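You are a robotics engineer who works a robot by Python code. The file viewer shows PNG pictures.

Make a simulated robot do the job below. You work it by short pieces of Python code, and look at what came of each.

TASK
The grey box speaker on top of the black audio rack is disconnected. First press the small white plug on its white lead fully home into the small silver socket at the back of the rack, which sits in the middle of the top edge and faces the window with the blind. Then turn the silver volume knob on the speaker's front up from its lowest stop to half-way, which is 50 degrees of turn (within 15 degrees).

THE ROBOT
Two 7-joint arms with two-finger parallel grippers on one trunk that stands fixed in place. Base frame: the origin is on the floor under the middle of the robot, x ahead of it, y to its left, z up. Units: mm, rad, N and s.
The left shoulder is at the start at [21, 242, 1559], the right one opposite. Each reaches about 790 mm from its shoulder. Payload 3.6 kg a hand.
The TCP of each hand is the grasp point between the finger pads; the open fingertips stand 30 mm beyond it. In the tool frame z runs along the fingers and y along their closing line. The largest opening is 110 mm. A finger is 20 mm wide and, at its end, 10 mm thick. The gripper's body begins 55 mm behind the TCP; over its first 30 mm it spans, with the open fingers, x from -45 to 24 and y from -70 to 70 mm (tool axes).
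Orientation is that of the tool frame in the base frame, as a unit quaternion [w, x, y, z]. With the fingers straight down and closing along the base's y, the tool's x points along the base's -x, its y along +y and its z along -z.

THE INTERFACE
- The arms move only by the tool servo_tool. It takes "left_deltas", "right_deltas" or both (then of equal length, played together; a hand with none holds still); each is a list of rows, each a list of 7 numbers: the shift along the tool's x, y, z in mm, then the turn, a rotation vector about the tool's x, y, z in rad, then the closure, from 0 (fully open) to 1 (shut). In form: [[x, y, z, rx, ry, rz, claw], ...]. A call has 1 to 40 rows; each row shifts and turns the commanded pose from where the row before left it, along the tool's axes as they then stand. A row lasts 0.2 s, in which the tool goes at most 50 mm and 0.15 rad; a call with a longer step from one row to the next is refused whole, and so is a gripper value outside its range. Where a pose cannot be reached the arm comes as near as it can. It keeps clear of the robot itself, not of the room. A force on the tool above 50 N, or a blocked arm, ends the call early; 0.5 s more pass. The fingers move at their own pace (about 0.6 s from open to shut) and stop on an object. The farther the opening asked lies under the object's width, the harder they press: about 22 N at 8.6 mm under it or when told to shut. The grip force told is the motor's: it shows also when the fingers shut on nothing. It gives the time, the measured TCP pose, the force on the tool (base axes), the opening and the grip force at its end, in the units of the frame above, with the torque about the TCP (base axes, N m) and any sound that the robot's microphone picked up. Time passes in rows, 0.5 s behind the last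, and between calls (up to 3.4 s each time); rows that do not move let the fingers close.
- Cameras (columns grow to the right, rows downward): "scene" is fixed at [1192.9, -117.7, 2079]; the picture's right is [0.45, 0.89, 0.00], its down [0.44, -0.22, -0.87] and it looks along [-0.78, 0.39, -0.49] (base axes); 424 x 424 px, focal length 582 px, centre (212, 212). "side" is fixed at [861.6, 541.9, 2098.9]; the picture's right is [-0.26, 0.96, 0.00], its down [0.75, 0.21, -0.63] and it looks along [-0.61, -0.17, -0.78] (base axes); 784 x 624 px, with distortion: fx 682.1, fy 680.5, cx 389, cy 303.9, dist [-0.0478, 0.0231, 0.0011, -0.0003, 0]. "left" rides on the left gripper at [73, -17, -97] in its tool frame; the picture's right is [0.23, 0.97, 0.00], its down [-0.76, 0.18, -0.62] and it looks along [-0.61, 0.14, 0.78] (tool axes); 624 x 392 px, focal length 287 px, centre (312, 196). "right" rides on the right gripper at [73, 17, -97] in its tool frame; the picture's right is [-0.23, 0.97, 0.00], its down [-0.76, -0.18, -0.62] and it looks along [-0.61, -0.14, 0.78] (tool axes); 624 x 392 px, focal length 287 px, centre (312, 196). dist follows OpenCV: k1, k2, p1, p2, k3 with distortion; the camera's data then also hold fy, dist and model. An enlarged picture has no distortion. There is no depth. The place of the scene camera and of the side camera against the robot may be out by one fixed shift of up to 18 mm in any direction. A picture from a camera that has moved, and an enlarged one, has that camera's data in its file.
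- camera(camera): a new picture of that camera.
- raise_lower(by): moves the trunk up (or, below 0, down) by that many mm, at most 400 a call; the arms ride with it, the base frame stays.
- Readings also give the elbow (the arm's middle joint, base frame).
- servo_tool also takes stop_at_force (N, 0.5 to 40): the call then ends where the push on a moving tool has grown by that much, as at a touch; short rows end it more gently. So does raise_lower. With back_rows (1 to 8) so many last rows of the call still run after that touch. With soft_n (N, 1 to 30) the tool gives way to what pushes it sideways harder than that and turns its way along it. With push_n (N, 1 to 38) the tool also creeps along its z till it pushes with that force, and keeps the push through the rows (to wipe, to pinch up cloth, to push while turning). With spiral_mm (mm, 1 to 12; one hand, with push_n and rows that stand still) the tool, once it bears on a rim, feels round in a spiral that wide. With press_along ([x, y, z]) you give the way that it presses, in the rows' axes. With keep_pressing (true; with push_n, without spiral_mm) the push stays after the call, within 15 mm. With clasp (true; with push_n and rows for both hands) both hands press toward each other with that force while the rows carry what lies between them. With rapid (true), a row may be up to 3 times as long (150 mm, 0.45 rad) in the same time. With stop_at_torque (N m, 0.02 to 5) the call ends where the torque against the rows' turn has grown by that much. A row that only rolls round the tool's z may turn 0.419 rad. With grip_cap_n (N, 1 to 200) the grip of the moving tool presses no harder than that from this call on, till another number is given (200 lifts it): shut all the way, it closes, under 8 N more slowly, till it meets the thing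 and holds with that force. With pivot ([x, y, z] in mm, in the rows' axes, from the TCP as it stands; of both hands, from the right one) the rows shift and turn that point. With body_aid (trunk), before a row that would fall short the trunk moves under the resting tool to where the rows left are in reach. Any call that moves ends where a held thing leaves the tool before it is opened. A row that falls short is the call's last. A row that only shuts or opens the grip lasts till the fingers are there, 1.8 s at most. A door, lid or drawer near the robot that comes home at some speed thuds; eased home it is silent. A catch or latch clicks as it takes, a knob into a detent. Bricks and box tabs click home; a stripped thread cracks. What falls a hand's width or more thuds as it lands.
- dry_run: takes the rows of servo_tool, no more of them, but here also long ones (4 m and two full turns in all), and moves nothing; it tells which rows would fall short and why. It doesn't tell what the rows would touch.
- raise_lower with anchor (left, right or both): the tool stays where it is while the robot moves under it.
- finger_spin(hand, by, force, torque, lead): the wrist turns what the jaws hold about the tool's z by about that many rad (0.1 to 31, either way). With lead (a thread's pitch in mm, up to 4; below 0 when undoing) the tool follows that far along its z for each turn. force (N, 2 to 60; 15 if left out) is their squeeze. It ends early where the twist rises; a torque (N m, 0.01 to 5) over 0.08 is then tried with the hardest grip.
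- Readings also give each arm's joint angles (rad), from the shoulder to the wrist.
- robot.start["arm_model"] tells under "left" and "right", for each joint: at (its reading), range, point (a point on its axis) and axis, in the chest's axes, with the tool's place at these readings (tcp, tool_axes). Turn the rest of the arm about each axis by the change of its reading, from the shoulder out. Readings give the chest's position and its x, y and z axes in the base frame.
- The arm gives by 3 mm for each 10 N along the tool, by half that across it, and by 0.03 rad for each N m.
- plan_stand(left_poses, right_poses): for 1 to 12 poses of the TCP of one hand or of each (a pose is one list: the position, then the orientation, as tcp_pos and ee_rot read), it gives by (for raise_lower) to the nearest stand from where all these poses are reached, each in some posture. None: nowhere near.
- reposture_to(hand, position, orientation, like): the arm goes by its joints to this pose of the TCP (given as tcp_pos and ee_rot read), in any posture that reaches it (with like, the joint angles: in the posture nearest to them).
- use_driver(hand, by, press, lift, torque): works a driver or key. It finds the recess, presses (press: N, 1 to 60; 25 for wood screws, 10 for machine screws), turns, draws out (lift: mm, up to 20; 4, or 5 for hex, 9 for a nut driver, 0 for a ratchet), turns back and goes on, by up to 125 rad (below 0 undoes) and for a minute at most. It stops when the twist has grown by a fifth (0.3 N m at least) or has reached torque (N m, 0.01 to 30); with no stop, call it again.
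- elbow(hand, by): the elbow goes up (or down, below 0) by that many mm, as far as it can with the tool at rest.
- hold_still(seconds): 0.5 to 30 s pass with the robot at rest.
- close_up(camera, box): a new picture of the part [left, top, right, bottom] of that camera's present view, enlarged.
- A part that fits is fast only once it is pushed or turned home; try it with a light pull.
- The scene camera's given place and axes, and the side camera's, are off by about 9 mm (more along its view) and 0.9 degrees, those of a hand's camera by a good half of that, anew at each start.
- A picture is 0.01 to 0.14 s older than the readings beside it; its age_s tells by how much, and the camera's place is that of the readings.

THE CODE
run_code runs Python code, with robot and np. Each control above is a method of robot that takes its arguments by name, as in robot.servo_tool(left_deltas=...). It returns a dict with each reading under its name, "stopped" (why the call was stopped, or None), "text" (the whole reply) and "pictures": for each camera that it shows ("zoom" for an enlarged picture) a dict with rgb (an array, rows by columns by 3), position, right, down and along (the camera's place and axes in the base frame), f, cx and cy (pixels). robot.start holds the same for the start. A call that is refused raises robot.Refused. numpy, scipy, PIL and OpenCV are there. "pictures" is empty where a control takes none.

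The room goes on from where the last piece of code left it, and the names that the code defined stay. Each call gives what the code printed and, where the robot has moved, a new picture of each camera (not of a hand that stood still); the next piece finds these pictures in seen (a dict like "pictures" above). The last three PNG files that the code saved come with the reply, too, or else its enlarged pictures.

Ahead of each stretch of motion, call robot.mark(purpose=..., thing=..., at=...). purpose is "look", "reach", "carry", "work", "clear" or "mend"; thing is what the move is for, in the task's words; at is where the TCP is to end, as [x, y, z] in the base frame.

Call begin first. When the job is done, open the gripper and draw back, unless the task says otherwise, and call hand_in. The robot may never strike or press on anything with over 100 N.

Request:
begin()

```text
The code runs in /workdir/runs/start0.
clock: 0.0
left_tcp_pos: [133.5, 579.5, 1585.7]
left_ee_rot: [-0.001, -0.001, 1.0, 0.0]
left_force: [0.1, -0.5, 1.0]
left_ft_torque: [0.01, -0.02, -0.01]
left_width: 110.0
left_finger_force: 0.0
left_joint angles: [2.136, 0.195, 1.168, 1.81, 0.269, 2.066, 0.291]
left_elbow: [268.9, 328.5, 1728.8]
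right_tcp_pos: [284.1, 6.0, 1609.5]
right_ee_rot: [-0.001, 0.001, 1.0, 0.001]
right_force: [0.4, 0.1, 0.1]
right_ft_torque: [-0.03, 0.02, 0.0]
right_width: 109.9
right_finger_force: 0.0
right_joint angles: [2.065, 0.18, -1.29, 1.724, -1.857, 2.3, -2.293]
right_elbow: [291.0, -271.4, 1711.4]
trunk travel left (down, up): [-672.0, 91.0]
chest position: [0.5, 0.2, 1558.6]
chest axes: [[1.0, -0.0002, -0.0023], [0.0002, 1.0, -0.0002], [0.0023, 0.0002, 1.0]]
at 0 s; pictures: scene, right, left, side
```

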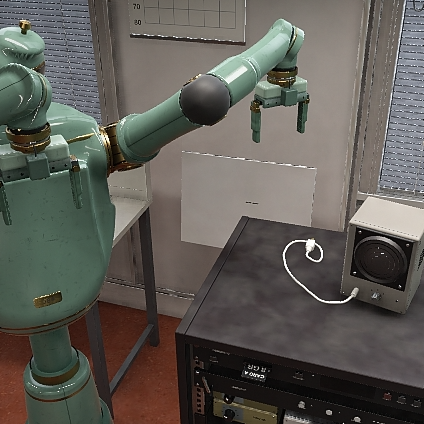

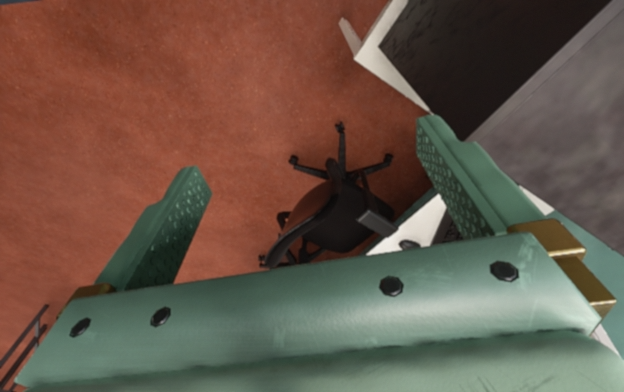

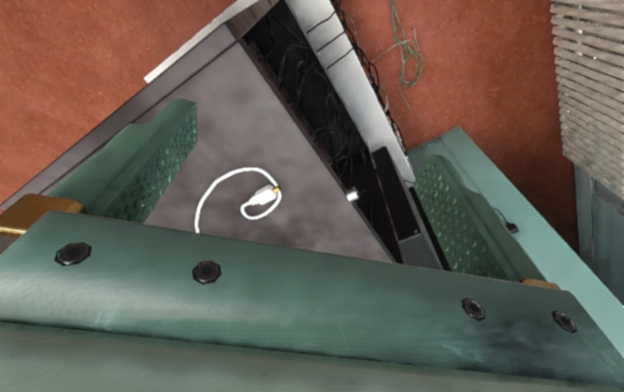

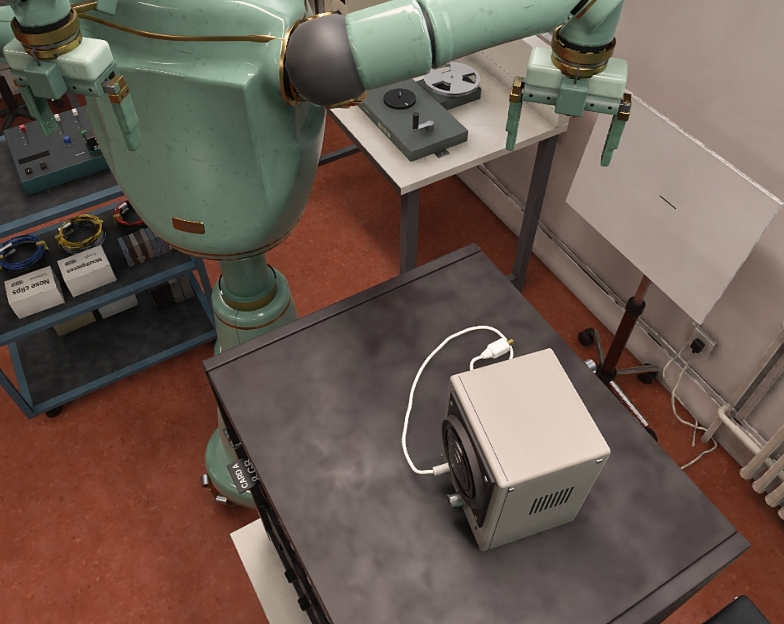

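```python
import json
print(robot.start.keys())
for k,v in robot.start['pictures'].items():
    print(k,{a:(b if a!='rgb' else b.shape) for a,b in v.items()})
print(robot.start['arm_model'])
r=robot.close_up(camera='side',box=[455,305,625,440])
print(r['text'])
z1=r['pictures']['zoom']; print({a:(b if a!='rgb' else b.shape) for a,b in z1.items()})
r=robot.close_up(camera='left',box=[225,150,375,244])
z2=r['pictures']['zoom']; print({a:(b if a!='rgb' else b.shape) for a,b in z2.items()})
r=robot.close_up(camera='scene',box=[275,185,424,334])
z3=r['pictures']['zoom']; print({a:(b if a!='rgb' else b.shape) for a,b in z3.items()})
```

```text
dict_keys(['stopped', 'text', 'clock', 'left_tcp_pos', 'left_ee_rot', 'left_force', 'left_ft_torque', 'left_width', 'left_finger_force', 'left_joint angles', 'left_elbow', 'right_tcp_pos', 'right_ee_rot', 'right_force', 'right_ft_torque', 'right_width', 'right_finger_force', 'right_joint angles', 'right_elbow', 'trunk travel left (down, up)', 'chest position', 'chest axes', 'pictures', 'arm_model'])
scene {'position': array([1192.9, -117.7, 2079. ]), 'right': array([0.4486, 0.8937, 0.    ]), 'down': array([ 0.4418, -0.2218, -0.8692]), 'along': array([-0.7769,  0.39  , -0.4944]), 'f': 581.8, 'cx': 212.0, 'cy': 212.0, 'age_s': 0.095, 'rgb': (424, 424, 3)}
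right {'position': array([ 213.8,   24.3, 1708. ]), 'right': array([0.2289, 0.9735, 0.0026]), 'down': array([ 0.762 , -0.1808,  0.6217]), 'along': array([ 0.6058, -0.1403, -0.7832]), 'f': 287.3, 'cx': 312.0, 'cy': 196.0, 'age_s': 0.092, 'rgb': (392, 624, 3)}
left {'position': array([  60.8,  563. , 1682.3]), 'right': array([-2.277e-01,  9.738e-01, -5.000e-04]), 'down': array([0.7614, 0.1784, 0.6233]), 'along': array([ 0.607 ,  0.1415, -0.7821]), 'f': 287.3, 'cx': 312.0, 'cy': 196.0, 'age_s': 0.084, 'rgb': (392, 624, 3)}
side {'position': array([ 861.6,  541.9, 2098.9]), 'right': array([-0.2645,  0.9644,  0.    ]), 'down': array([ 0.7489,  0.2054, -0.6301]), 'along': array([-0.6076, -0.1666, -0.7765]), 'f': 682.1, 'cx': 389.0, 'cy': 303.9, 'fy': 680.5, 'dist': array([-0.0478,  0.0231,  0.0011, -0.0003,  0.    ]), 'model': 'radial', 'age_s': 0.1, 'rgb': (624, 784, 3)}
{'left': {'at': [2.13558, 0.19495, 1.16728, 1.80903, 0.26861, 2.06699, 0.29147], 'range': [[-1.15192, 2.96706], [-0.40143, 2.56563], [-2.56563, 2.56563], [0.03491, 2.51327], [-2.86234, 2.86234], [-2.86234, 2.86234], [-3.00197, 3.00197]], 'point': [[19.5, 173.4, 0.3], [19.5, 241.4, 0.3], [97.1, 259.5, 49.5], [267.5, 328.2, 171.1], [238.2, 416.4, 197.4], [131.2, 579.2, 218.1], [131.4, 579.2, 163.1]], 'axis': [[0.0, -1.0, -0.0002], [-0.5355, -0.0002, 0.8445], [-0.8285, -0.1937, -0.5254], [-0.4283, -0.3853, 0.8174], [0.5461, -0.831, -0.1057], [-0.2499, -0.8295, 0.4994], [-0.0023, -0.0002, 1.0]], 'slides': [False, False, False, False, False, False, False], 'tcp': [131.7, 579.2, 28.1], 'tool_axes': [[-1.0, -0.0001, -0.0023], [-0.0001, 1.0, 0.0002], [0.0023, 0.0002, -1.0]]}, 'right': {'at': [2.06403, 0.17942, -1.28927, 1.72369, -1.85686, 2.30069, -2.29424], 'range': [[-1.15192, 2.96706], [-0.40143, 2.56563], [-2.56563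, 2.56563], [0.03491, 2.51327], [-2.86234, 2.86234], [-2.86234, 2.86234], [-3.00197, 3.00197]], 'point': [[19.5, -174.0, 0.2], [19.5, -242.0, 0.2], [100.6, -258.7, 43.8], [290.4, -270.2, 155.1], [305.1, -182.5, 193.2], [283.0, 5.8, 242.4], [283.0, 5.8, 187.4]], 'axis': [[0.0, -1.0, -0.0002], [0.4737, 0.0002, -0.8807], [0.8665, -0.1786, 0.4661], [-0.4988, -0.2735, 0.8225], [-0.1127, 0.9613, 0.2513], [-0.6484, 0.5748, -0.4992], [-0.0002, 0.0015, -1.0]], 'slides': [False, False, False, False, False, False, False], 'tcp': [283.0, 6.0, 52.4], 'tool_axes': [[-1.0, 0.0013, 0.0002], [0.0013, 1.0, 0.0015], [-0.0002, 0.0015, -1.0]]}}
4.57 times; it has an f, cx and cy of its own
{'position': array([ 861.6,  541.9, 2098.9]), 'right': array([-0.2645,  0.9644,  0.    ]), 'down': array([ 0.7489,  0.2054, -0.6301]), 'along': array([-0.6076, -0.1666, -0.7765]), 'f': 3116.2, 'cx': -301.8, 'cy': -0.9, 'age_s': 0.1, 'rgb': (630, 784, 3)}
{'position': array([  60.8,  563. , 1682.3]), 'right': array([-2.277e-01,  9.738e-01, -5.000e-04]), 'down': array([0.7614, 0.1784, 0.6233]), 'along': array([ 0.607 ,  0.1415, -0.7821]), 'f': 1195.4, 'cx': 361.9, 'cy': 191.8, 'age_s': 0.084, 'rgb': (392, 624, 3)}
{'position': array([1192.9, -117.7, 2079. ]), 'right': array([0.4486, 0.8937, 0.    ]), 'down': array([ 0.4418, -0.2218, -0.8692]), 'along': array([-0.7769,  0.39  , -0.4944]), 'f': 1655.7, 'cx': -179.3, 'cy': 76.8, 'age_s': 0.095, 'rgb': (424, 424, 3)}
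at 0 s; pictures: 002_zoom.png, 003_zoom.png, 004_zoom.png
```

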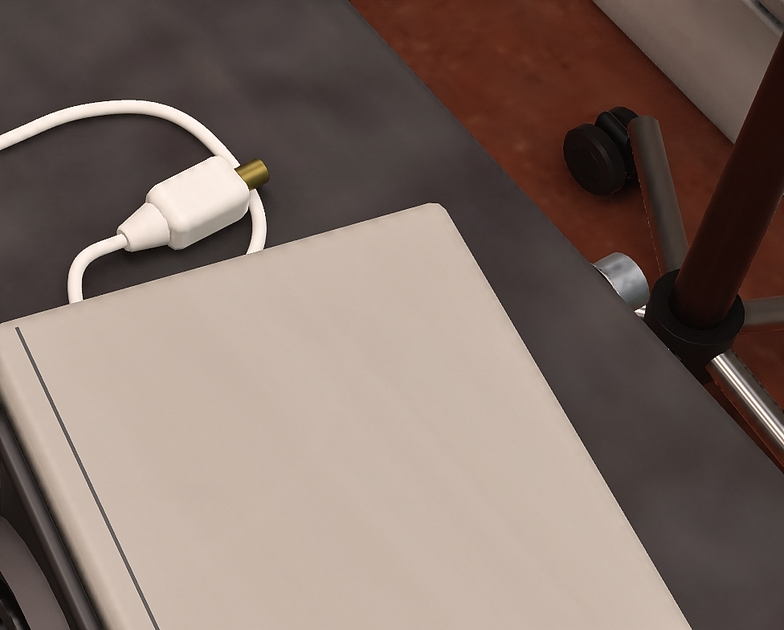

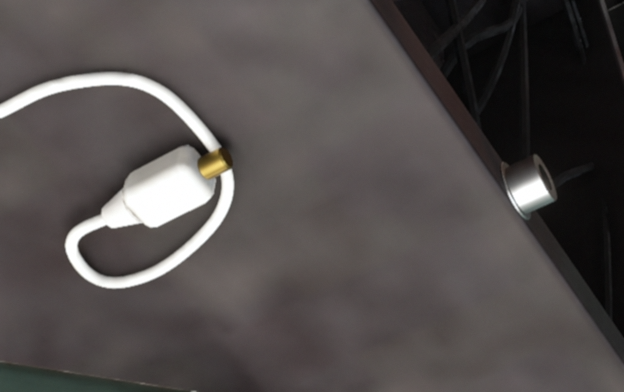

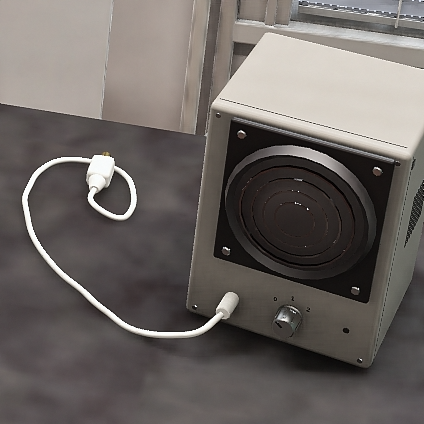

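```python
import cv2
from PIL import Image, ImageDraw
from scipy.spatial.transform import Rotation as Rot
np.set_printoptions(precision=3,suppress=True)
S=robot.start['pictures']
def ray(p,u,v):
    if 'dist' in p and p['dist'] is not None:
        K=np.array([[p['f'],0,p['cx']],[0,p.get('fy',p['f']),p['cy']],[0,0,1]])
        x,y=cv2.undistortPoints(np.array([[[u,v]]],float),K,np.array(p['dist']))[0,0]
    else:
        x=(u-p['cx'])/p['f'];y=(v-p['cy'])/p['f']
    d=np.array(p['right'])*x+np.array(p['down'])*y+np.array(p['along'])
    return np.array(p['position'],float),d/np.linalg.norm(d)
def proj(p,X):
    d=np.array(X,float)-p['position']
    c=np.array([d@p['right'],d@p['down'],d@p['along']])
    if 'dist' in p and p['dist'] is not None:
        K=np.array([[p['f'],0,p['cx']],[0,p.get('fy',p['f']),p['cy']],[0,0,1]])
        return cv2.projectPoints(c[None],np.zeros(3),np.zeros(3),K,np.array(p['dist']))[0][0,0]
    return np.array([p['cx']+p['f']*c[0]/c[2],p['cy']+p['f']*c[1]/c[2]])
def tri(*obs):
    A=np.zeros((3,3));b=np.zeros(3);rs=[]
    for p,u,v in obs:
        o,d=ray(p,u,v);M=np.eye(3)-np.outer(d,d);A+=M;b+=M@o;rs.append((o,M))
    X=np.linalg.solve(A,b)
    return X,np.array([np.linalg.norm(M@(X-o)) for o,M in rs])
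def onz(p,u,v,z):
    o,d=ray(p,u,v);return o+d*(z-o[2])/d[2]
def zoom(cam,box):
    return robot.close_up(camera=cam,box=box)['pictures']['zoom']
def save(p,name,s=1,gamma=1):
    a=p['rgb'] if isinstance(p,dict) else p
    if gamma!=1: a=(255*(a/255.)**gamma).astype(np.uint8)
    im=Image.fromarray(np.asarray(a,np.uint8))
    if s!=1: im=im.resize((int(im.width*s),int(im.height*s)),Image.BICUBIC)
    im.save(name)
print('pin tip',tri((z1,264,172),(z2,229,159),(z3,106,152)))
print('tail',tri((z1,122,240),(z2,106,217),(z3,94,189)))
print('sock',tri((z1,630,277),(z2,543,178)))
print('rear corner',tri((S['side'],474,243),(S['scene'],243,216),(S['left'],226,24)))
print('front corner',tri((S['side'],204,362),(S['scene'],176,332)))
a=zoom('side',[435,450,545,560]); save(a,'a.png')
b=zoom('scene',[340,260,410,330]); save(b,'b.png',2)
c=zoom('left',[232,165,312,225]); save(c,'c.png',1.5)
```

```text
pin tip (array([ 305.066,  571.141, 1373.884]), array([12.987,  7.216, 11.563]))
tail (array([ 340.342,  535.084, 1372.107]), array([11.371,  6.731, 10.804]))
sock (array([ 299.552,  676.351, 1347.358]), array([8.004, 8.004]))
rear corner (array([ 129.237,  489.007, 1364.092]), array([15.312, 12.659,  8.378]))
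front corner (array([ 450.638,  183.54 , 1376.96 ]), array([0.98, 0.98]))
at 0 s; pictures: a.png, b.png, c.png
```

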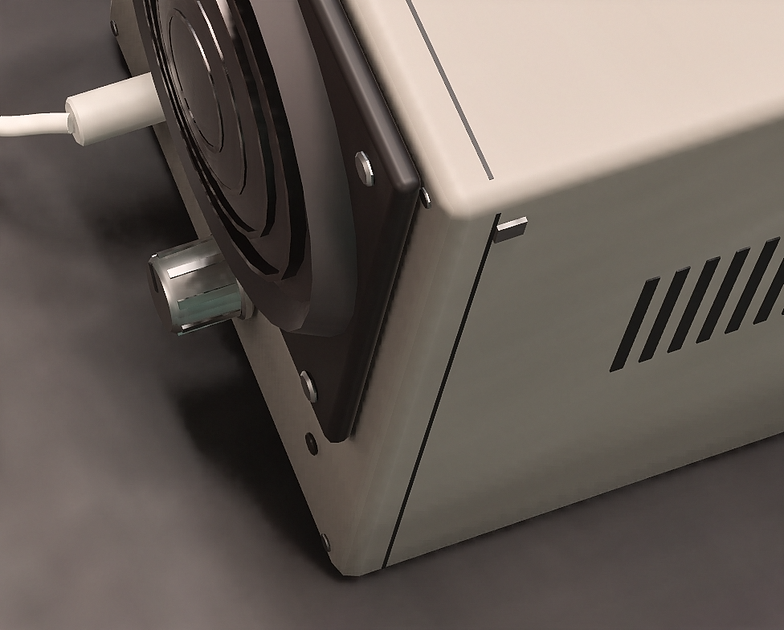

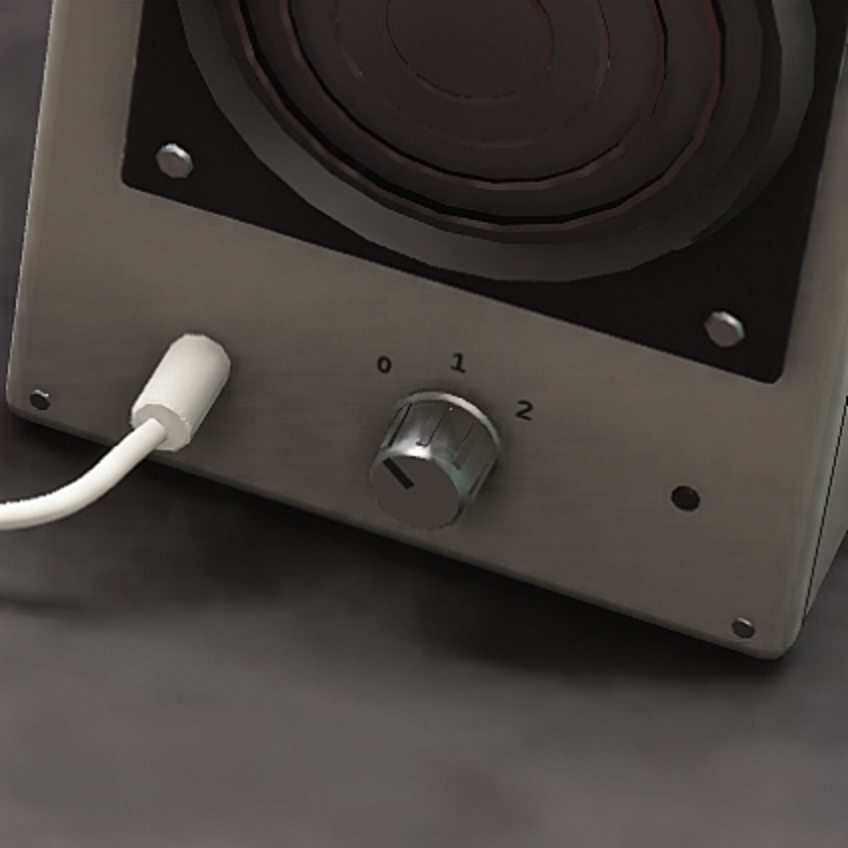

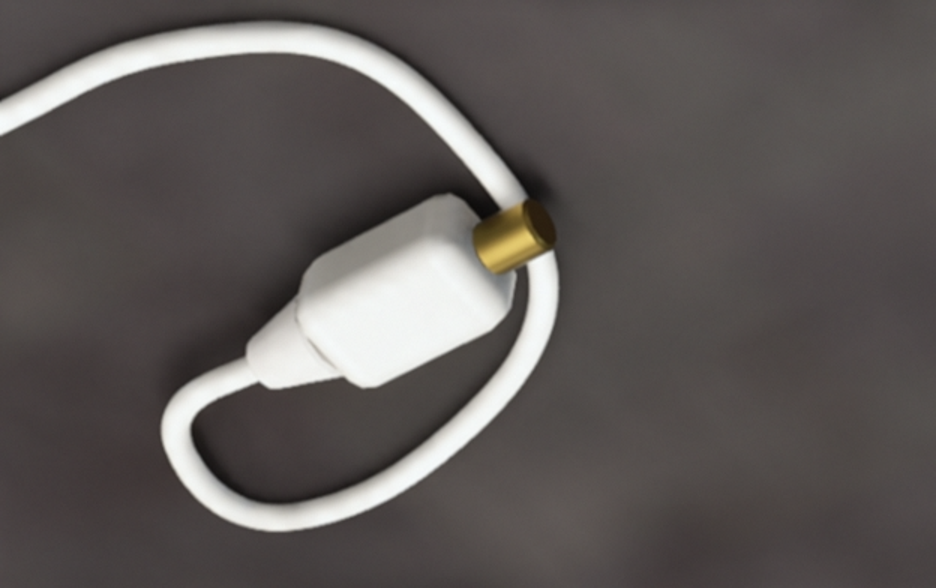

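```python
def mosaic(cam,box,k):
    # stitched enlarged picture of box at k times
    W,H={'left':(624,392),'right':(624,392),'side':(784,624),'scene':(424,424)}[cam]
    base=S[cam]
    l,t,r_,b_=box
    tw,th=W/k,H/k
    nx=int(np.ceil((r_-l)/tw-1e-6));ny=int(np.ceil((b_-t)/th-1e-6))
    out=np.zeros((int((b_-t)*k),int((r_-l)*k),3),np.uint8)
    F=base['f']*k;CX=(base['cx']-l)*k;CY=(base['cy']-t)*k
    for j in range(ny):
        for i in range(nx):
            x0=min(l+i*tw,W-tw);y0=min(t+j*th,H-th)
            z=zoom(cam,[x0,y0,x0+tw,y0+th])
            s=F/z['f']
            M=np.array([[s,0,CX-0.5-s*(z['cx']-0.5)],[0,s,CY-0.5-s*(z['cy']-0.5)]])
            w=cv2.warpAffine(np.asarray(z['rgb'],np.uint8),M,(out.shape[1],out.shape[0]),flags=cv2.INTER_CUBIC,borderMode=cv2.BORDER_REPLICATE)
            m=cv2.warpAffine(np.ones(z['rgb'].shape[:2],np.uint8),M,(out.shape[1],out.shape[0]),flags=cv2.INTER_NEAREST)
            m=cv2.dilate(m,np.ones((3,3),np.uint8))
            out[m>0]=w[m>0]
    return dict(rgb=out,position=z['position'],right=z['right'],down=z['down'],along=z['along'],f=F,cx=CX,cy=CY)
L0=mosaic('left',[0,0,624,294],4)
save(L0['rgb'][:,400:2000],'L0.png')
sf=zoom('side',[490,60,650,188]); save(sf,'sf.png',1.5)
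cf=zoom('scene',[240,75,320,155]); save(cf,'cf.png',2)
```

```text
at 0 s; pictures: L0.png, sf.png, cf.png
```

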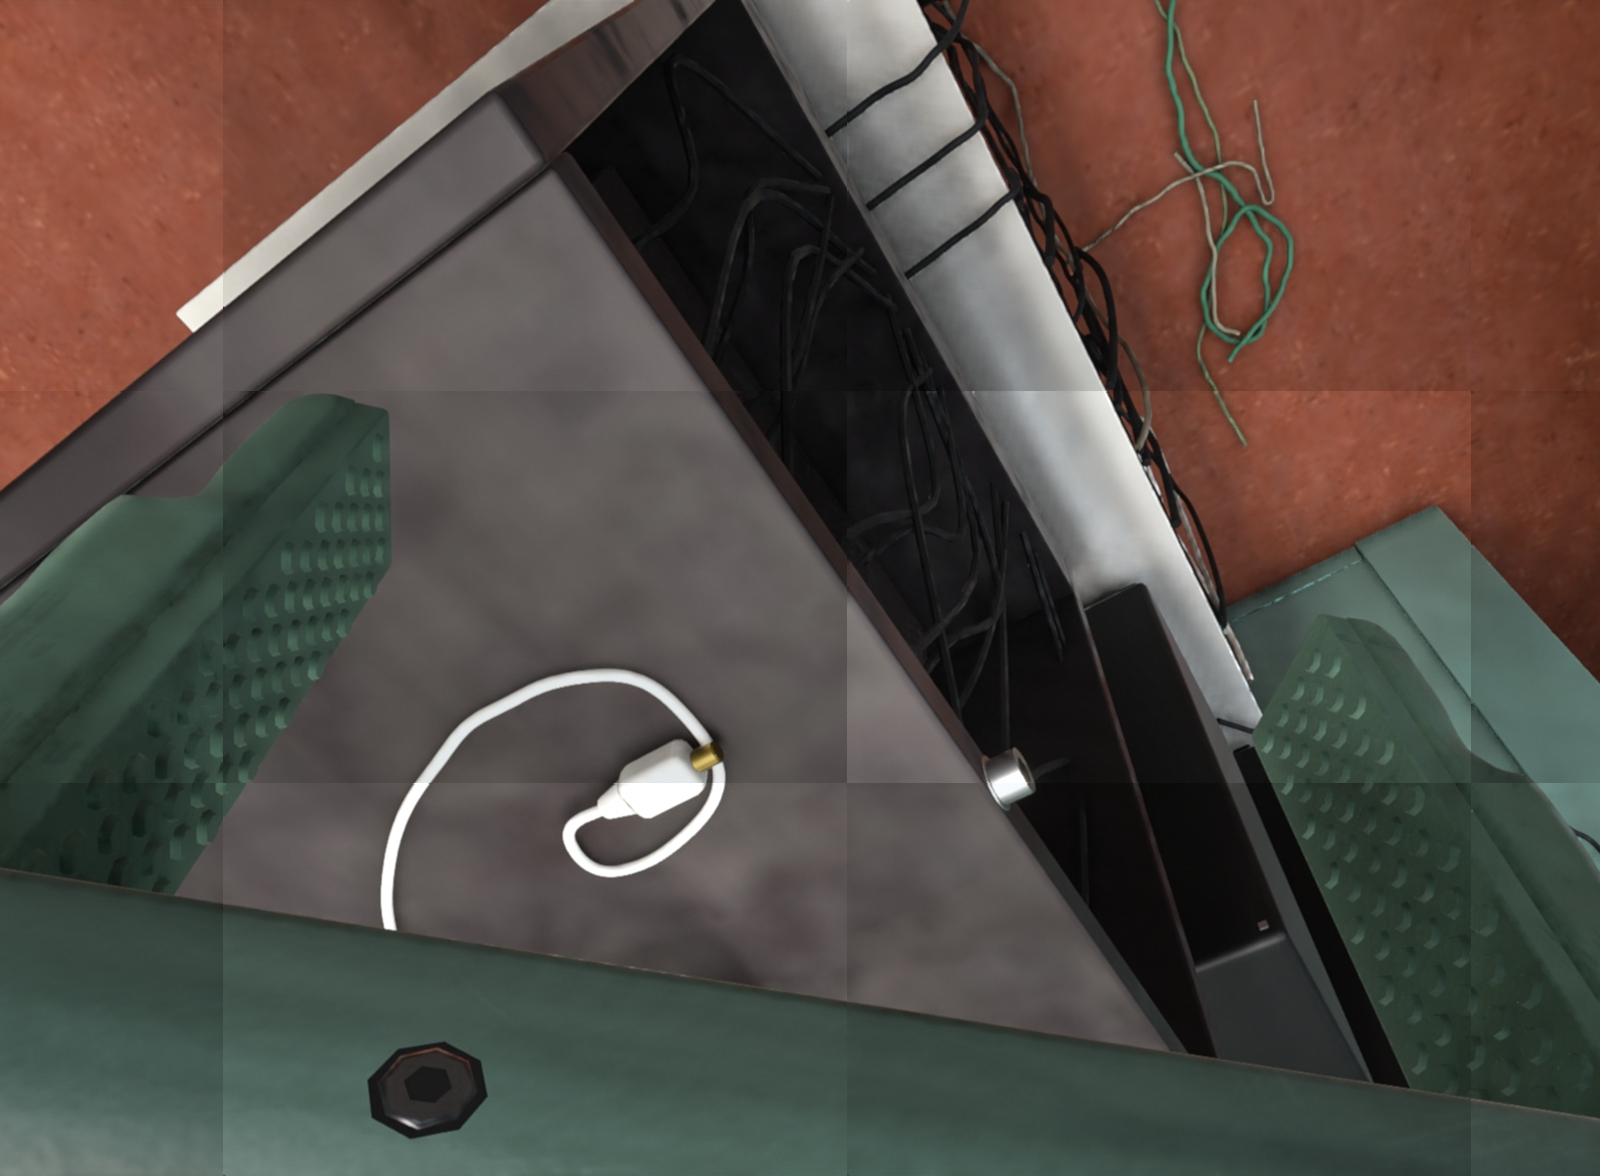

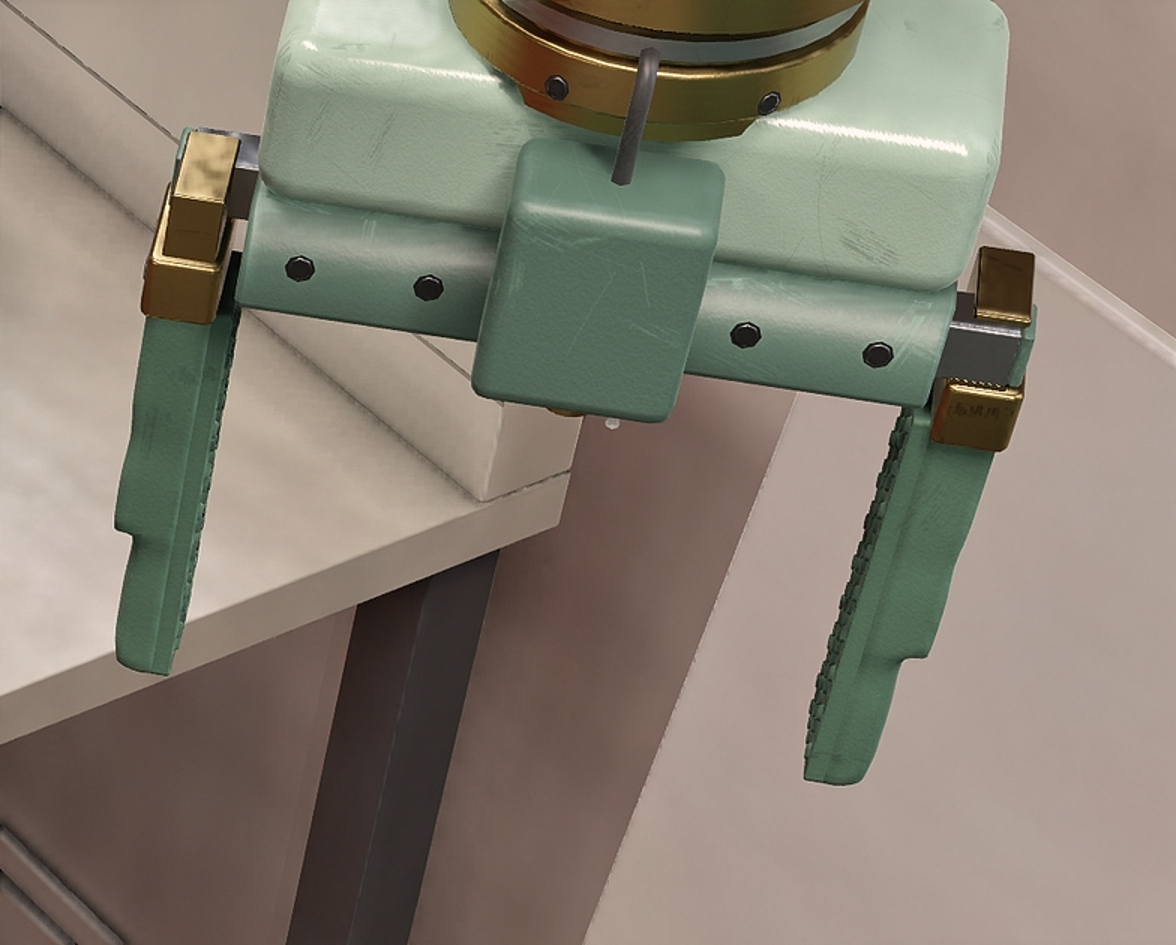

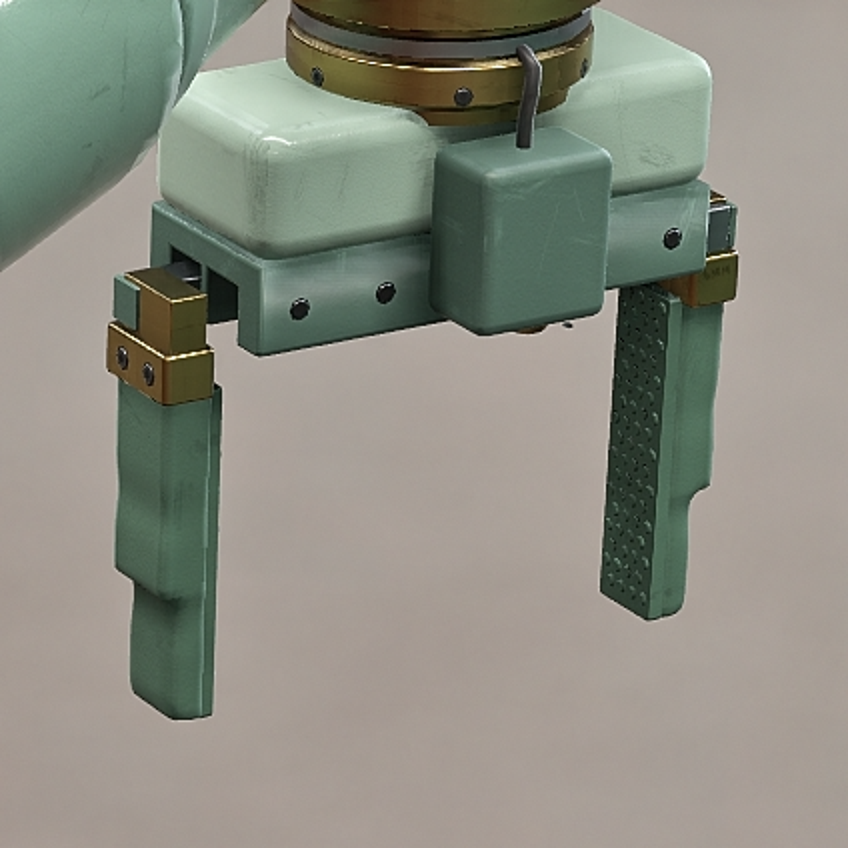

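```python
sr=zoom('side',[5,30,165,158]); save(sr,'sr.png',1.5)
cr=zoom('scene',[0,135,96,231]); save(cr,'cr.png',2)
s1=zoom('side',[410,200,540,304]); s2=zoom('side',[150,310,280,414]); s3=zoom('side',[650,490,780,594])
c1=zoom('scene',[210,185,280,255]); c2=zoom('scene',[150,300,220,370]); c3=zoom('scene',[334,185,424,275])
im=np.zeros((1060,2352,3),np.uint8)
for i,p in enumerate([s1,s2,s3]): h,w=p['rgb'].shape[:2]; im[:h,784*i:784*i+w]=p['rgb']
for i,p in enumerate([c1,c2,c3]): h,w=p['rgb'].shape[:2]; im[635:635+h,784*i:784*i+w]=p['rgb']
save(im[:,:1568],'corners.png',gamma=0.7)
```

```text
at 0 s; pictures: sr.png, cr.png, corners.png
```

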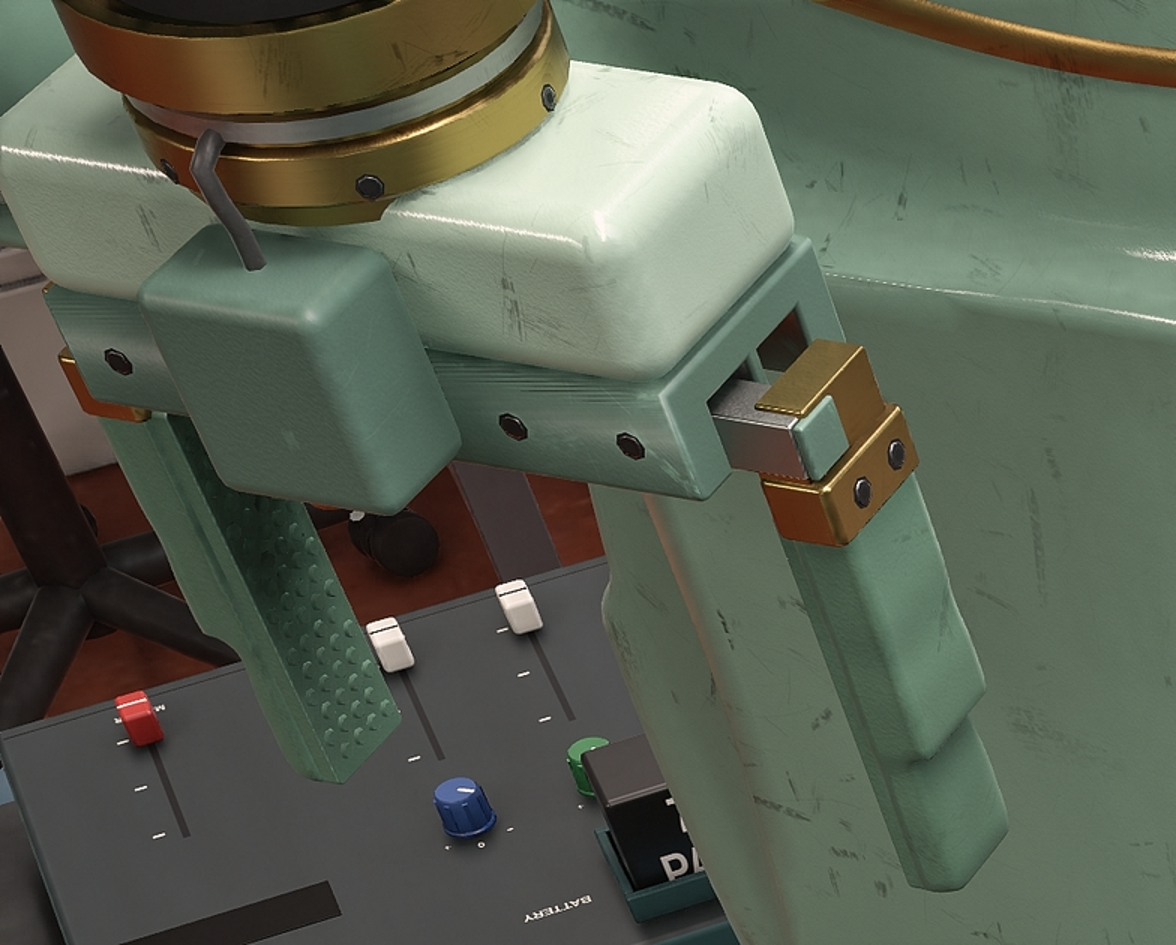

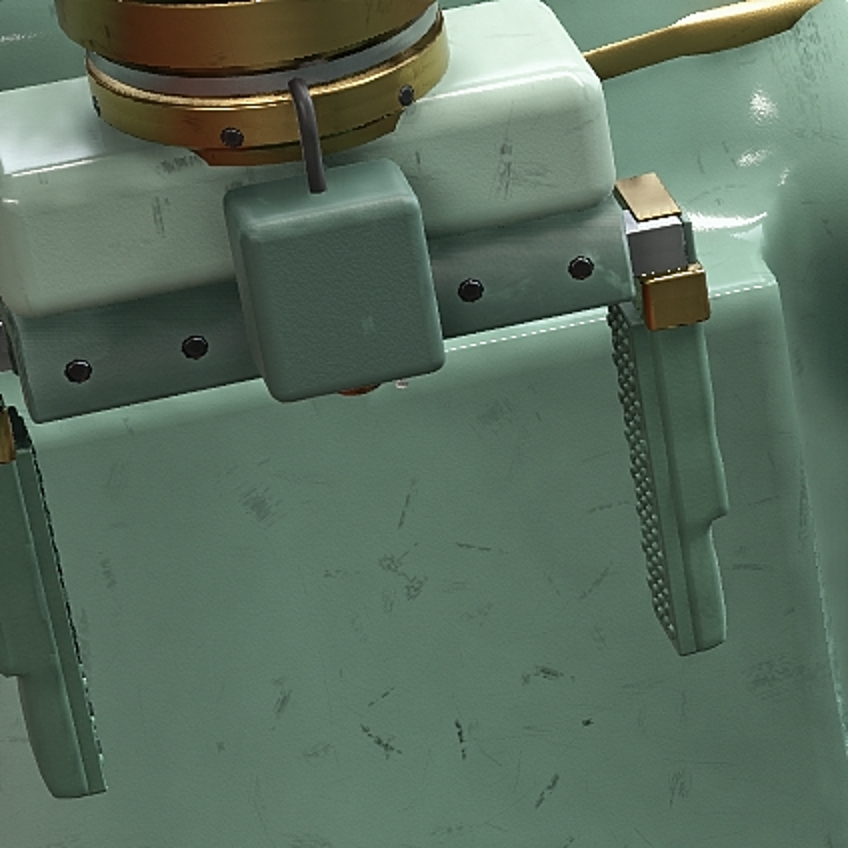

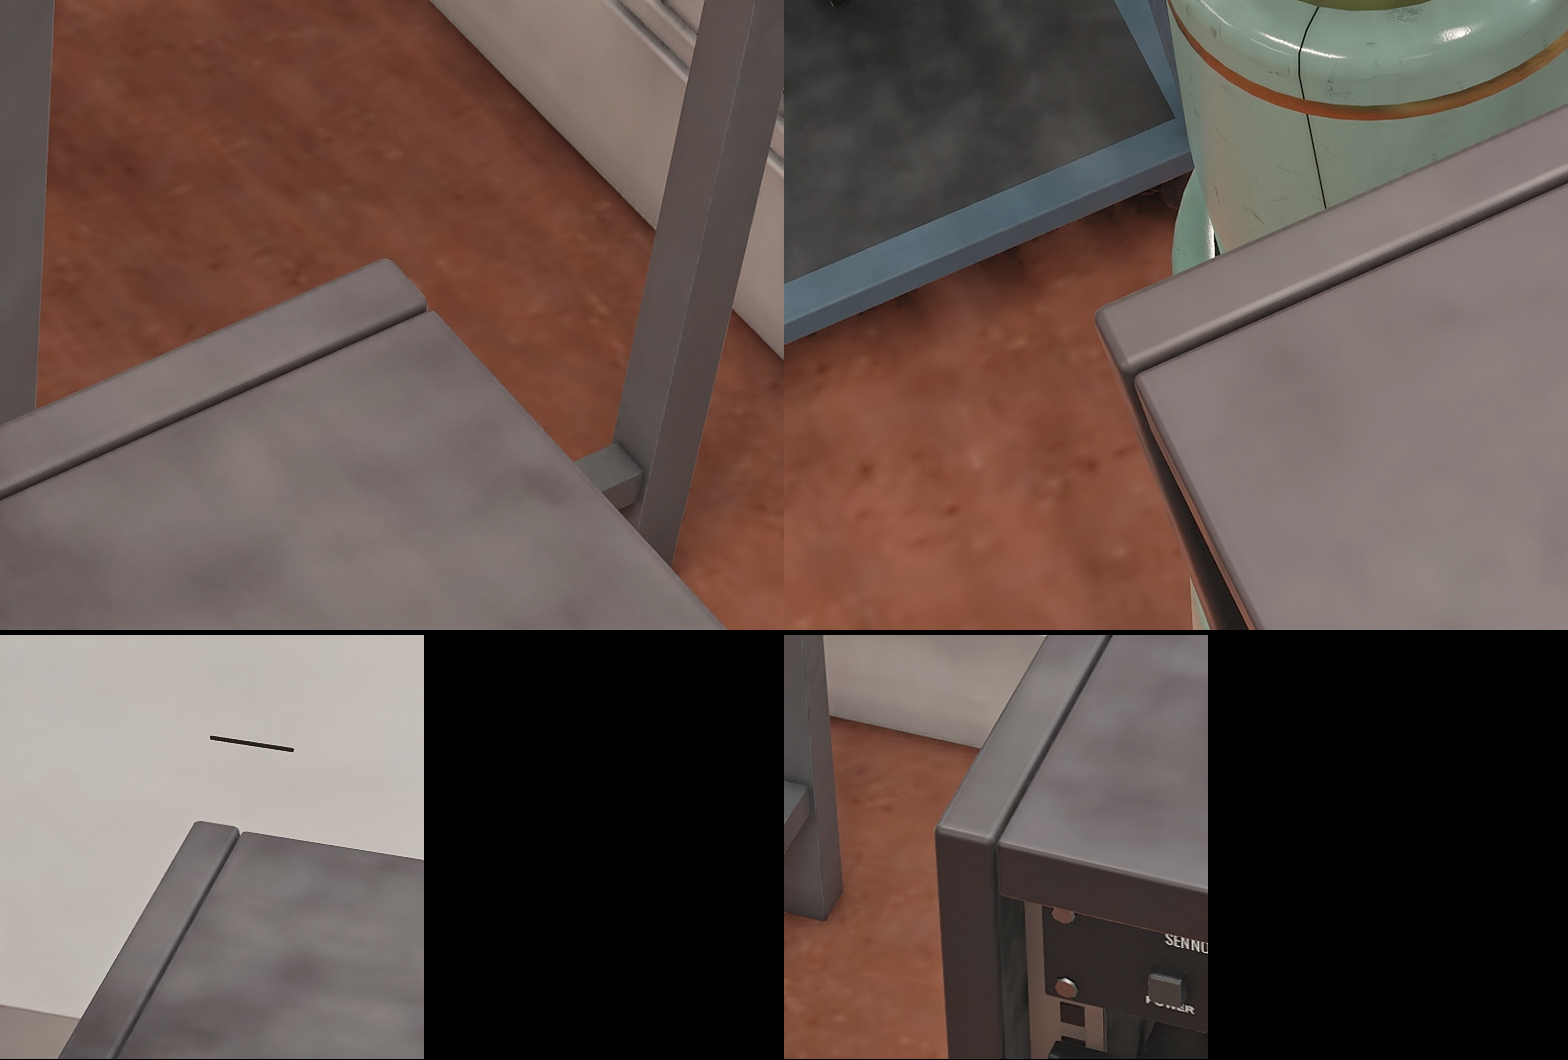

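```python
from scipy.optimize import least_squares
def Rq(q): return Rot.from_quat([q[1],q[2],q[3],q[0]]).as_matrix()
def qR(R):
    q=Rot.from_matrix(R).as_quat(); return [q[3],q[0],q[1],q[2]]
st=robot.start
PL0=(np.array(st['left_tcp_pos']),Rq(st['left_ee_rot'])); PR0=(np.array(st['right_tcp_pos']),Rq(st['right_ee_rot']))
CAMS=['scene','side','left','right']
corr={k:np.zeros(6) for k in CAMS}
def fix(cam,p,cc=None):
    cc=corr[cam] if cc is None else cc
    R=np.array([p['right'],p['down'],p['along']]).T
    U,_,Vt=np.linalg.svd(R);R=U@Vt
    R2=R@Rot.from_rotvec(cc[3:]).as_matrix()
    q=dict(p);q['position']=np.array(p['position'])+R@cc[:3];q['right'],q['down'],q['along']=R2.T
    return q
# tool observations: cam,pic,u,v,pose,kind
TO=[]
def addT(cam,p,s,pose,lst,half=55,off=(0,0)):
    for kind,u,v in lst: TO.append((cam,p,u/s+off[0],v/s+off[1],pose,kind,half))
addT('side',sf,1.5,PL0,[(('f',-1,-1),167,675),(('f',-1,1),805,780),(('s',0,-1),300,268),(('s',1,-1),428,287),(('s',1,1),746,335),(('s',0,1),878,354)])
addT('scene',cf,2,PL0,[(('f',-1,-1),212,716),(('f',-1,1),648,619),(('f',1,1),601,591),(('s',0,-1),300,308),(('s',1,-1),386,293),(('s',0,1),673,239)])
addT('side',sr,1.5,PR0,[(('f',-1,-1),343,783),(('f',1,-1),401,722),(('f',-1,1),910,886),(('s',0,-1),118,361),(('s',1,1),513,426),(('s',0,1),630,445)])
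addT('scene',cr,2,PR0,[(('f',-1,-1),106,791),(('f',-1,1),681,655),(('s',0,-1),78,371),(('s',1,-1),194,347),(('s',1,1),470,290),(('s',0,1),581,267)])
addT('left',L0,1,PL0,[(('f',1,-1),389,410),(('f',-1,-1),391,568),(('f',1,1),1320,616),(('f',-1,1),1253,738)],off=(400,0))
WO={}
WO['rgroove']=[('side',s1,429,311),('scene',c1,241,200),('left',L0,951,165)]
WO['fgroove']=[('side',s2,351,375),('scene',c2,214,208)]
WO['pin']=[('side',z1,264,172),('left',c,539/1.5,224/1.5),('scene',z3,106.5,154)]
WO['tail']=[('side',z1,122,240),('left',c,258/1.5,368/1.5),('scene',z3,94,189)]
WO['bscrew']=[('side',a,308,385),('scene',b,362,164.5)]
WO['led']=[('side',a,311,443),('scene',b,342.5,248.5)]
WO['lrs']=[('side',a,325,542),('scene',b,371.5,314)]
WO['lls']=[('side',a,114,28),('scene',b,19.5,199.5)]
WO['knob']=[('side',a,160,295),('scene',b,207.5,245.5)]
LEVEL=[('rgroove','fgroove'),('lrs','lls')]
def BA(verbose=True):
    global corr,W,G
    names=list(WO)
    x0=np.concatenate([corr[k] for k in CAMS]+[[9.5,20,50,28,-65,30]]+[tri(*[(fix(cm,p),u,v) for cm,p,u,v in WO[n]])[0] for n in names])
    def res(x,lab=False):
        cc={k:x[6*i:6*i+6] for i,k in enumerate(CAMS)};g=x[24:30];P=dict(zip(names,x[30:].reshape(-1,3)))
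        r=[];L=[]
        def e(cm,p,X,u,v):
            q=fix(cm,p,cc[cm]);d=(X-q['position'])@q['along']
            return (proj(q,X)-[u,v])*d/q['f']/(0.25+d*0.0004)
        for cm,p,u,v,pose,kind,half in TO:
            t=np.array([kind[1]*g[0],kind[2]*half,g[5]]) if kind[0]=='f' else np.array([-g[1],kind[2]*g[2+kind[1]],g[4]])
            r.append(e(cm,p,pose[0]+pose[1]@t,u,v));L.append((cm,kind))
        for n in names:
            for cm,p,u,v in WO[n]: r.append(e(cm,p,P[n],u,v));L.append((cm,n))
        if lab: return list(zip(L,r))
        for k in CAMS:
            s=(12,0.012) if k in('scene','side') else (3.5,0.007)
            r+= [cc[k][:3]/s[0],cc[k][3:]/s[1]]
        r.append([(g[0]-10)/1,(g[5]-30)/0.5])
        for n1,n2 in LEVEL: r.append([(P[n1][2]-P[n2][2])/0.5])
        return np.concatenate(r)
    o=least_squares(res,x0,loss='soft_l1',x_scale='jac')
    x=o.x;corr={k:x[6*i:6*i+6] for i,k in enumerate(CAMS)};G=x[24:30];W=dict(zip(names,x[30:].reshape(-1,3)))
    sd=np.sqrt(np.diag(np.linalg.pinv(o.jac.T@o.jac)))
    for k in CAMS: print(k,corr[k][:3],np.degrees(corr[k][3:]))
    print('G',G,'cost',o.cost)
    for i,n in enumerate(names): print(n,W[n],sd[30+3*i:33+3*i])
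    for l,r in res(x,True):
        if np.abs(r).max()>1.5: print('  res',l,r)
BA()
zt=W['rgroove'][2]
d=W['rgroove']-W['fgroove'];print('depth dir',np.degrees(np.arctan2(d[1],d[0])),np.linalg.norm(d))
d=W['lrs']-W['lls'];print('speaker dir',np.degrees(np.arctan2(d[1],d[0])),np.linalg.norm(d))
d=W['pin']-W['tail'];print('plug dir',np.degrees(np.arctan2(d[1],d[0])),np.linalg.norm(d))
print('sock',tri((fix('side',z1),630,277),(fix('left',z2),543,178)))
Sd=fix('side',S['side']);Sc=fix('scene',S['scene'])
print('far corner',onz(Sd,750,545,zt))
for n,(u,v,u2,v2) in dict(fl=(451,377,349,222),rl=(552,349,369,196),fr=(498,486,420,240)).items(): print(n,tri((Sd,u,v),(Sc,u2,v2)))
```

```text
scene [ 7.559 -7.036 -6.613] [-0.606 -0.71   0.439]
side [  7.359  -0.515 -13.22 ] [0.166 0.245 0.361]
left [-1.612  2.52   7.582] [ 0.01  -0.167 -0.228]
right [-0.  0.  0.] [0. 0. 0.]
G [  9.528  22.233  45.942  25.228 -63.424  30.003] cost 15.581013326284365
rgroove [ 140.918  502.573 1359.738] [1.027 0.582 1.037]
fgroove [ 449.212  192.876 1359.771] [0.999 0.663 1.062]
pin [ 303.91   571.964 1369.638] [1.133 0.651 1.376]
tail [ 338.854  536.585 1369.332] [1.126 0.635 1.307]
bscrew [ 581.926  566.925 1427.217] [1.649 1.224 2.265]
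led [ 577.484  570.342 1390.337] [1.606 1.188 2.289]
lrs [ 587.544  576.971 1369.359] [1.488 1.185 2.021]
lls [ 491.899  514.905 1369.385] [1.536 0.91  1.988]
knob [ 555.044  536.552 1387.915] [1.56  1.082 2.155]
  res ('side', ('f', -1, -1)) [1.976 0.584]
  res ('side', ('f', -1, 1)) [-2.477 -0.318]
depth dir 134.8700306921096 436.98659347013904
speaker dir 32.980712347036324 114.01841566238302
plug dir 134.64460824201288 49.727857246133354
sock (array([ 301.02 ,  681.279, 1351.158]), array([0.817, 0.817]))
far corner [ 508.183  871.241 1359.738]
fl (array([ 485.272,  513.762, 1529.325]), array([0.679, 0.679]))
rl (array([ 425.486,  608.787, 1530.927]), array([0.575, 0.575]))
fr (array([ 594.047,  579.248, 1534.511]), array([1.321, 1.321]))
at 0 s; pictures: none, as the robot has not moved
```

```python
def Rdown(xdeg,tilt=0):
    t=np.radians(xdeg);x=np.array([np.cos(t),np.sin(t),0]);z=np.array([0,0,-1.]);y=np.cross(z,x)
    return np.array([x,y,z]).T@Rot.from_rotvec([0,np.radians(tilt),0]).as_matrix()
def rows_from(p,R,poses):
    rows=[]
    for p2,R2,cl in poses:
        rows.append([float(v) for v in np.r_[R.T@(np.array(p2)-p),Rot.from_matrix(R.T@R2).as_rotvec(),cl]]);p,R=np.array(p2,float),R2
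    return rows
def seq(keys,n=6):
    out=[]
    for (p0,a0),(p1,a1) in zip(keys[:-1],keys[1:]):
        for s in np.linspace(0,1,n+1)[1:]:
            out.append((np.array(p0)*(1-s)+np.array(p1)*s,Rdown(a0*(1-s)+a1*s),0.5))
    return out
p0=PL0[0]
for name,keys in dict(
  A=[(p0,180),((318,558,1460),-45),((318,558,1392),-45),((318,558,1440),-45),((265,718,1440),135),((275,708,1375),135)],
  B=[(p0,180),((318,558,1460),135),((318,558,1392),135),((318,558,1440),135),((265,718,1440),315),((275,708,1375),315)],
  C=[(p0,180),((318,558,1460),315),((318,558,1392),315),((318,558,1440),315),((265,718,1440),135),((275,708,1375),135)]).items():
    r=robot.dry_run(left_deltas=rows_from(*PL0,seq(keys,8)));print(name,r['text'])
print(r.keys())
ka=np.array([0.545,-0.839,0]);kl=np.array([-0.839,-0.545,0]);up=np.array([0,0,1.])
def knobpose(t,phi,flip=1,K=np.array([551,543,1388.]),back=22):
    t,phi=np.radians([t,phi]);rad=np.cos(phi)*up+np.sin(phi)*kl
    z=-(np.cos(t)*ka+np.sin(t)*rad);z/=np.linalg.norm(z)
    y=np.cross(rad,ka)*flip;y/=np.linalg.norm(y);x=np.cross(y,z)
    return K-z*back,np.array([x,y,z]).T
for t in (35,50,60):
  for ph in (25,40,50):
    for fl in (1,-1):
        ps=[knobpose(t,f,fl) for f in (ph,ph-25,ph-50)]
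        r=robot.plan_stand(left_poses=[list(map(float,np.r_[p,qR(R)])) for p,R in ps])
        print(t,ph,fl,ps[1][1][:,0],r['text'])
```

```text
A every row is in reach
B every row is in reach
C every row is in reach
dict_keys(['stopped', 'text', 'every row is in reach', 'pictures'])
35 25 1 [-0.312  0.481  0.819] by: None
35 25 -1 [ 0.312 -0.481 -0.819] by: None
35 40 1 [-0.49   0.365  0.791] by: None
35 40 -1 [ 0.49  -0.365 -0.791] by: None
35 50 1 [-0.603  0.292  0.742] by: None
35 50 -1 [ 0.603 -0.292 -0.742] by: None
50 25 1 [-0.417  0.642  0.643] by: None
50 25 -1 [ 0.417 -0.642 -0.643] by: None
50 40 1 [-0.557  0.552  0.621] by: None
50 40 -1 [ 0.557 -0.552 -0.621] by: None
50 50 1 [-0.645  0.494  0.583] by: None
50 50 -1 [ 0.645 -0.494 -0.583] by: None
60 25 1 [-0.472  0.726  0.5  ] by: None
60 25 -1 [ 0.472 -0.726 -0.5  ] by: None
60 40 1 [-0.58   0.656  0.483] by: None
60 40 -1 [ 0.58  -0.656 -0.483] by: None
60 50 1 [-0.649  0.611  0.453] by: None
60 50 -1 [ 0.649 -0.611 -0.453] by: None
at 0 s; pictures: scene, side
```

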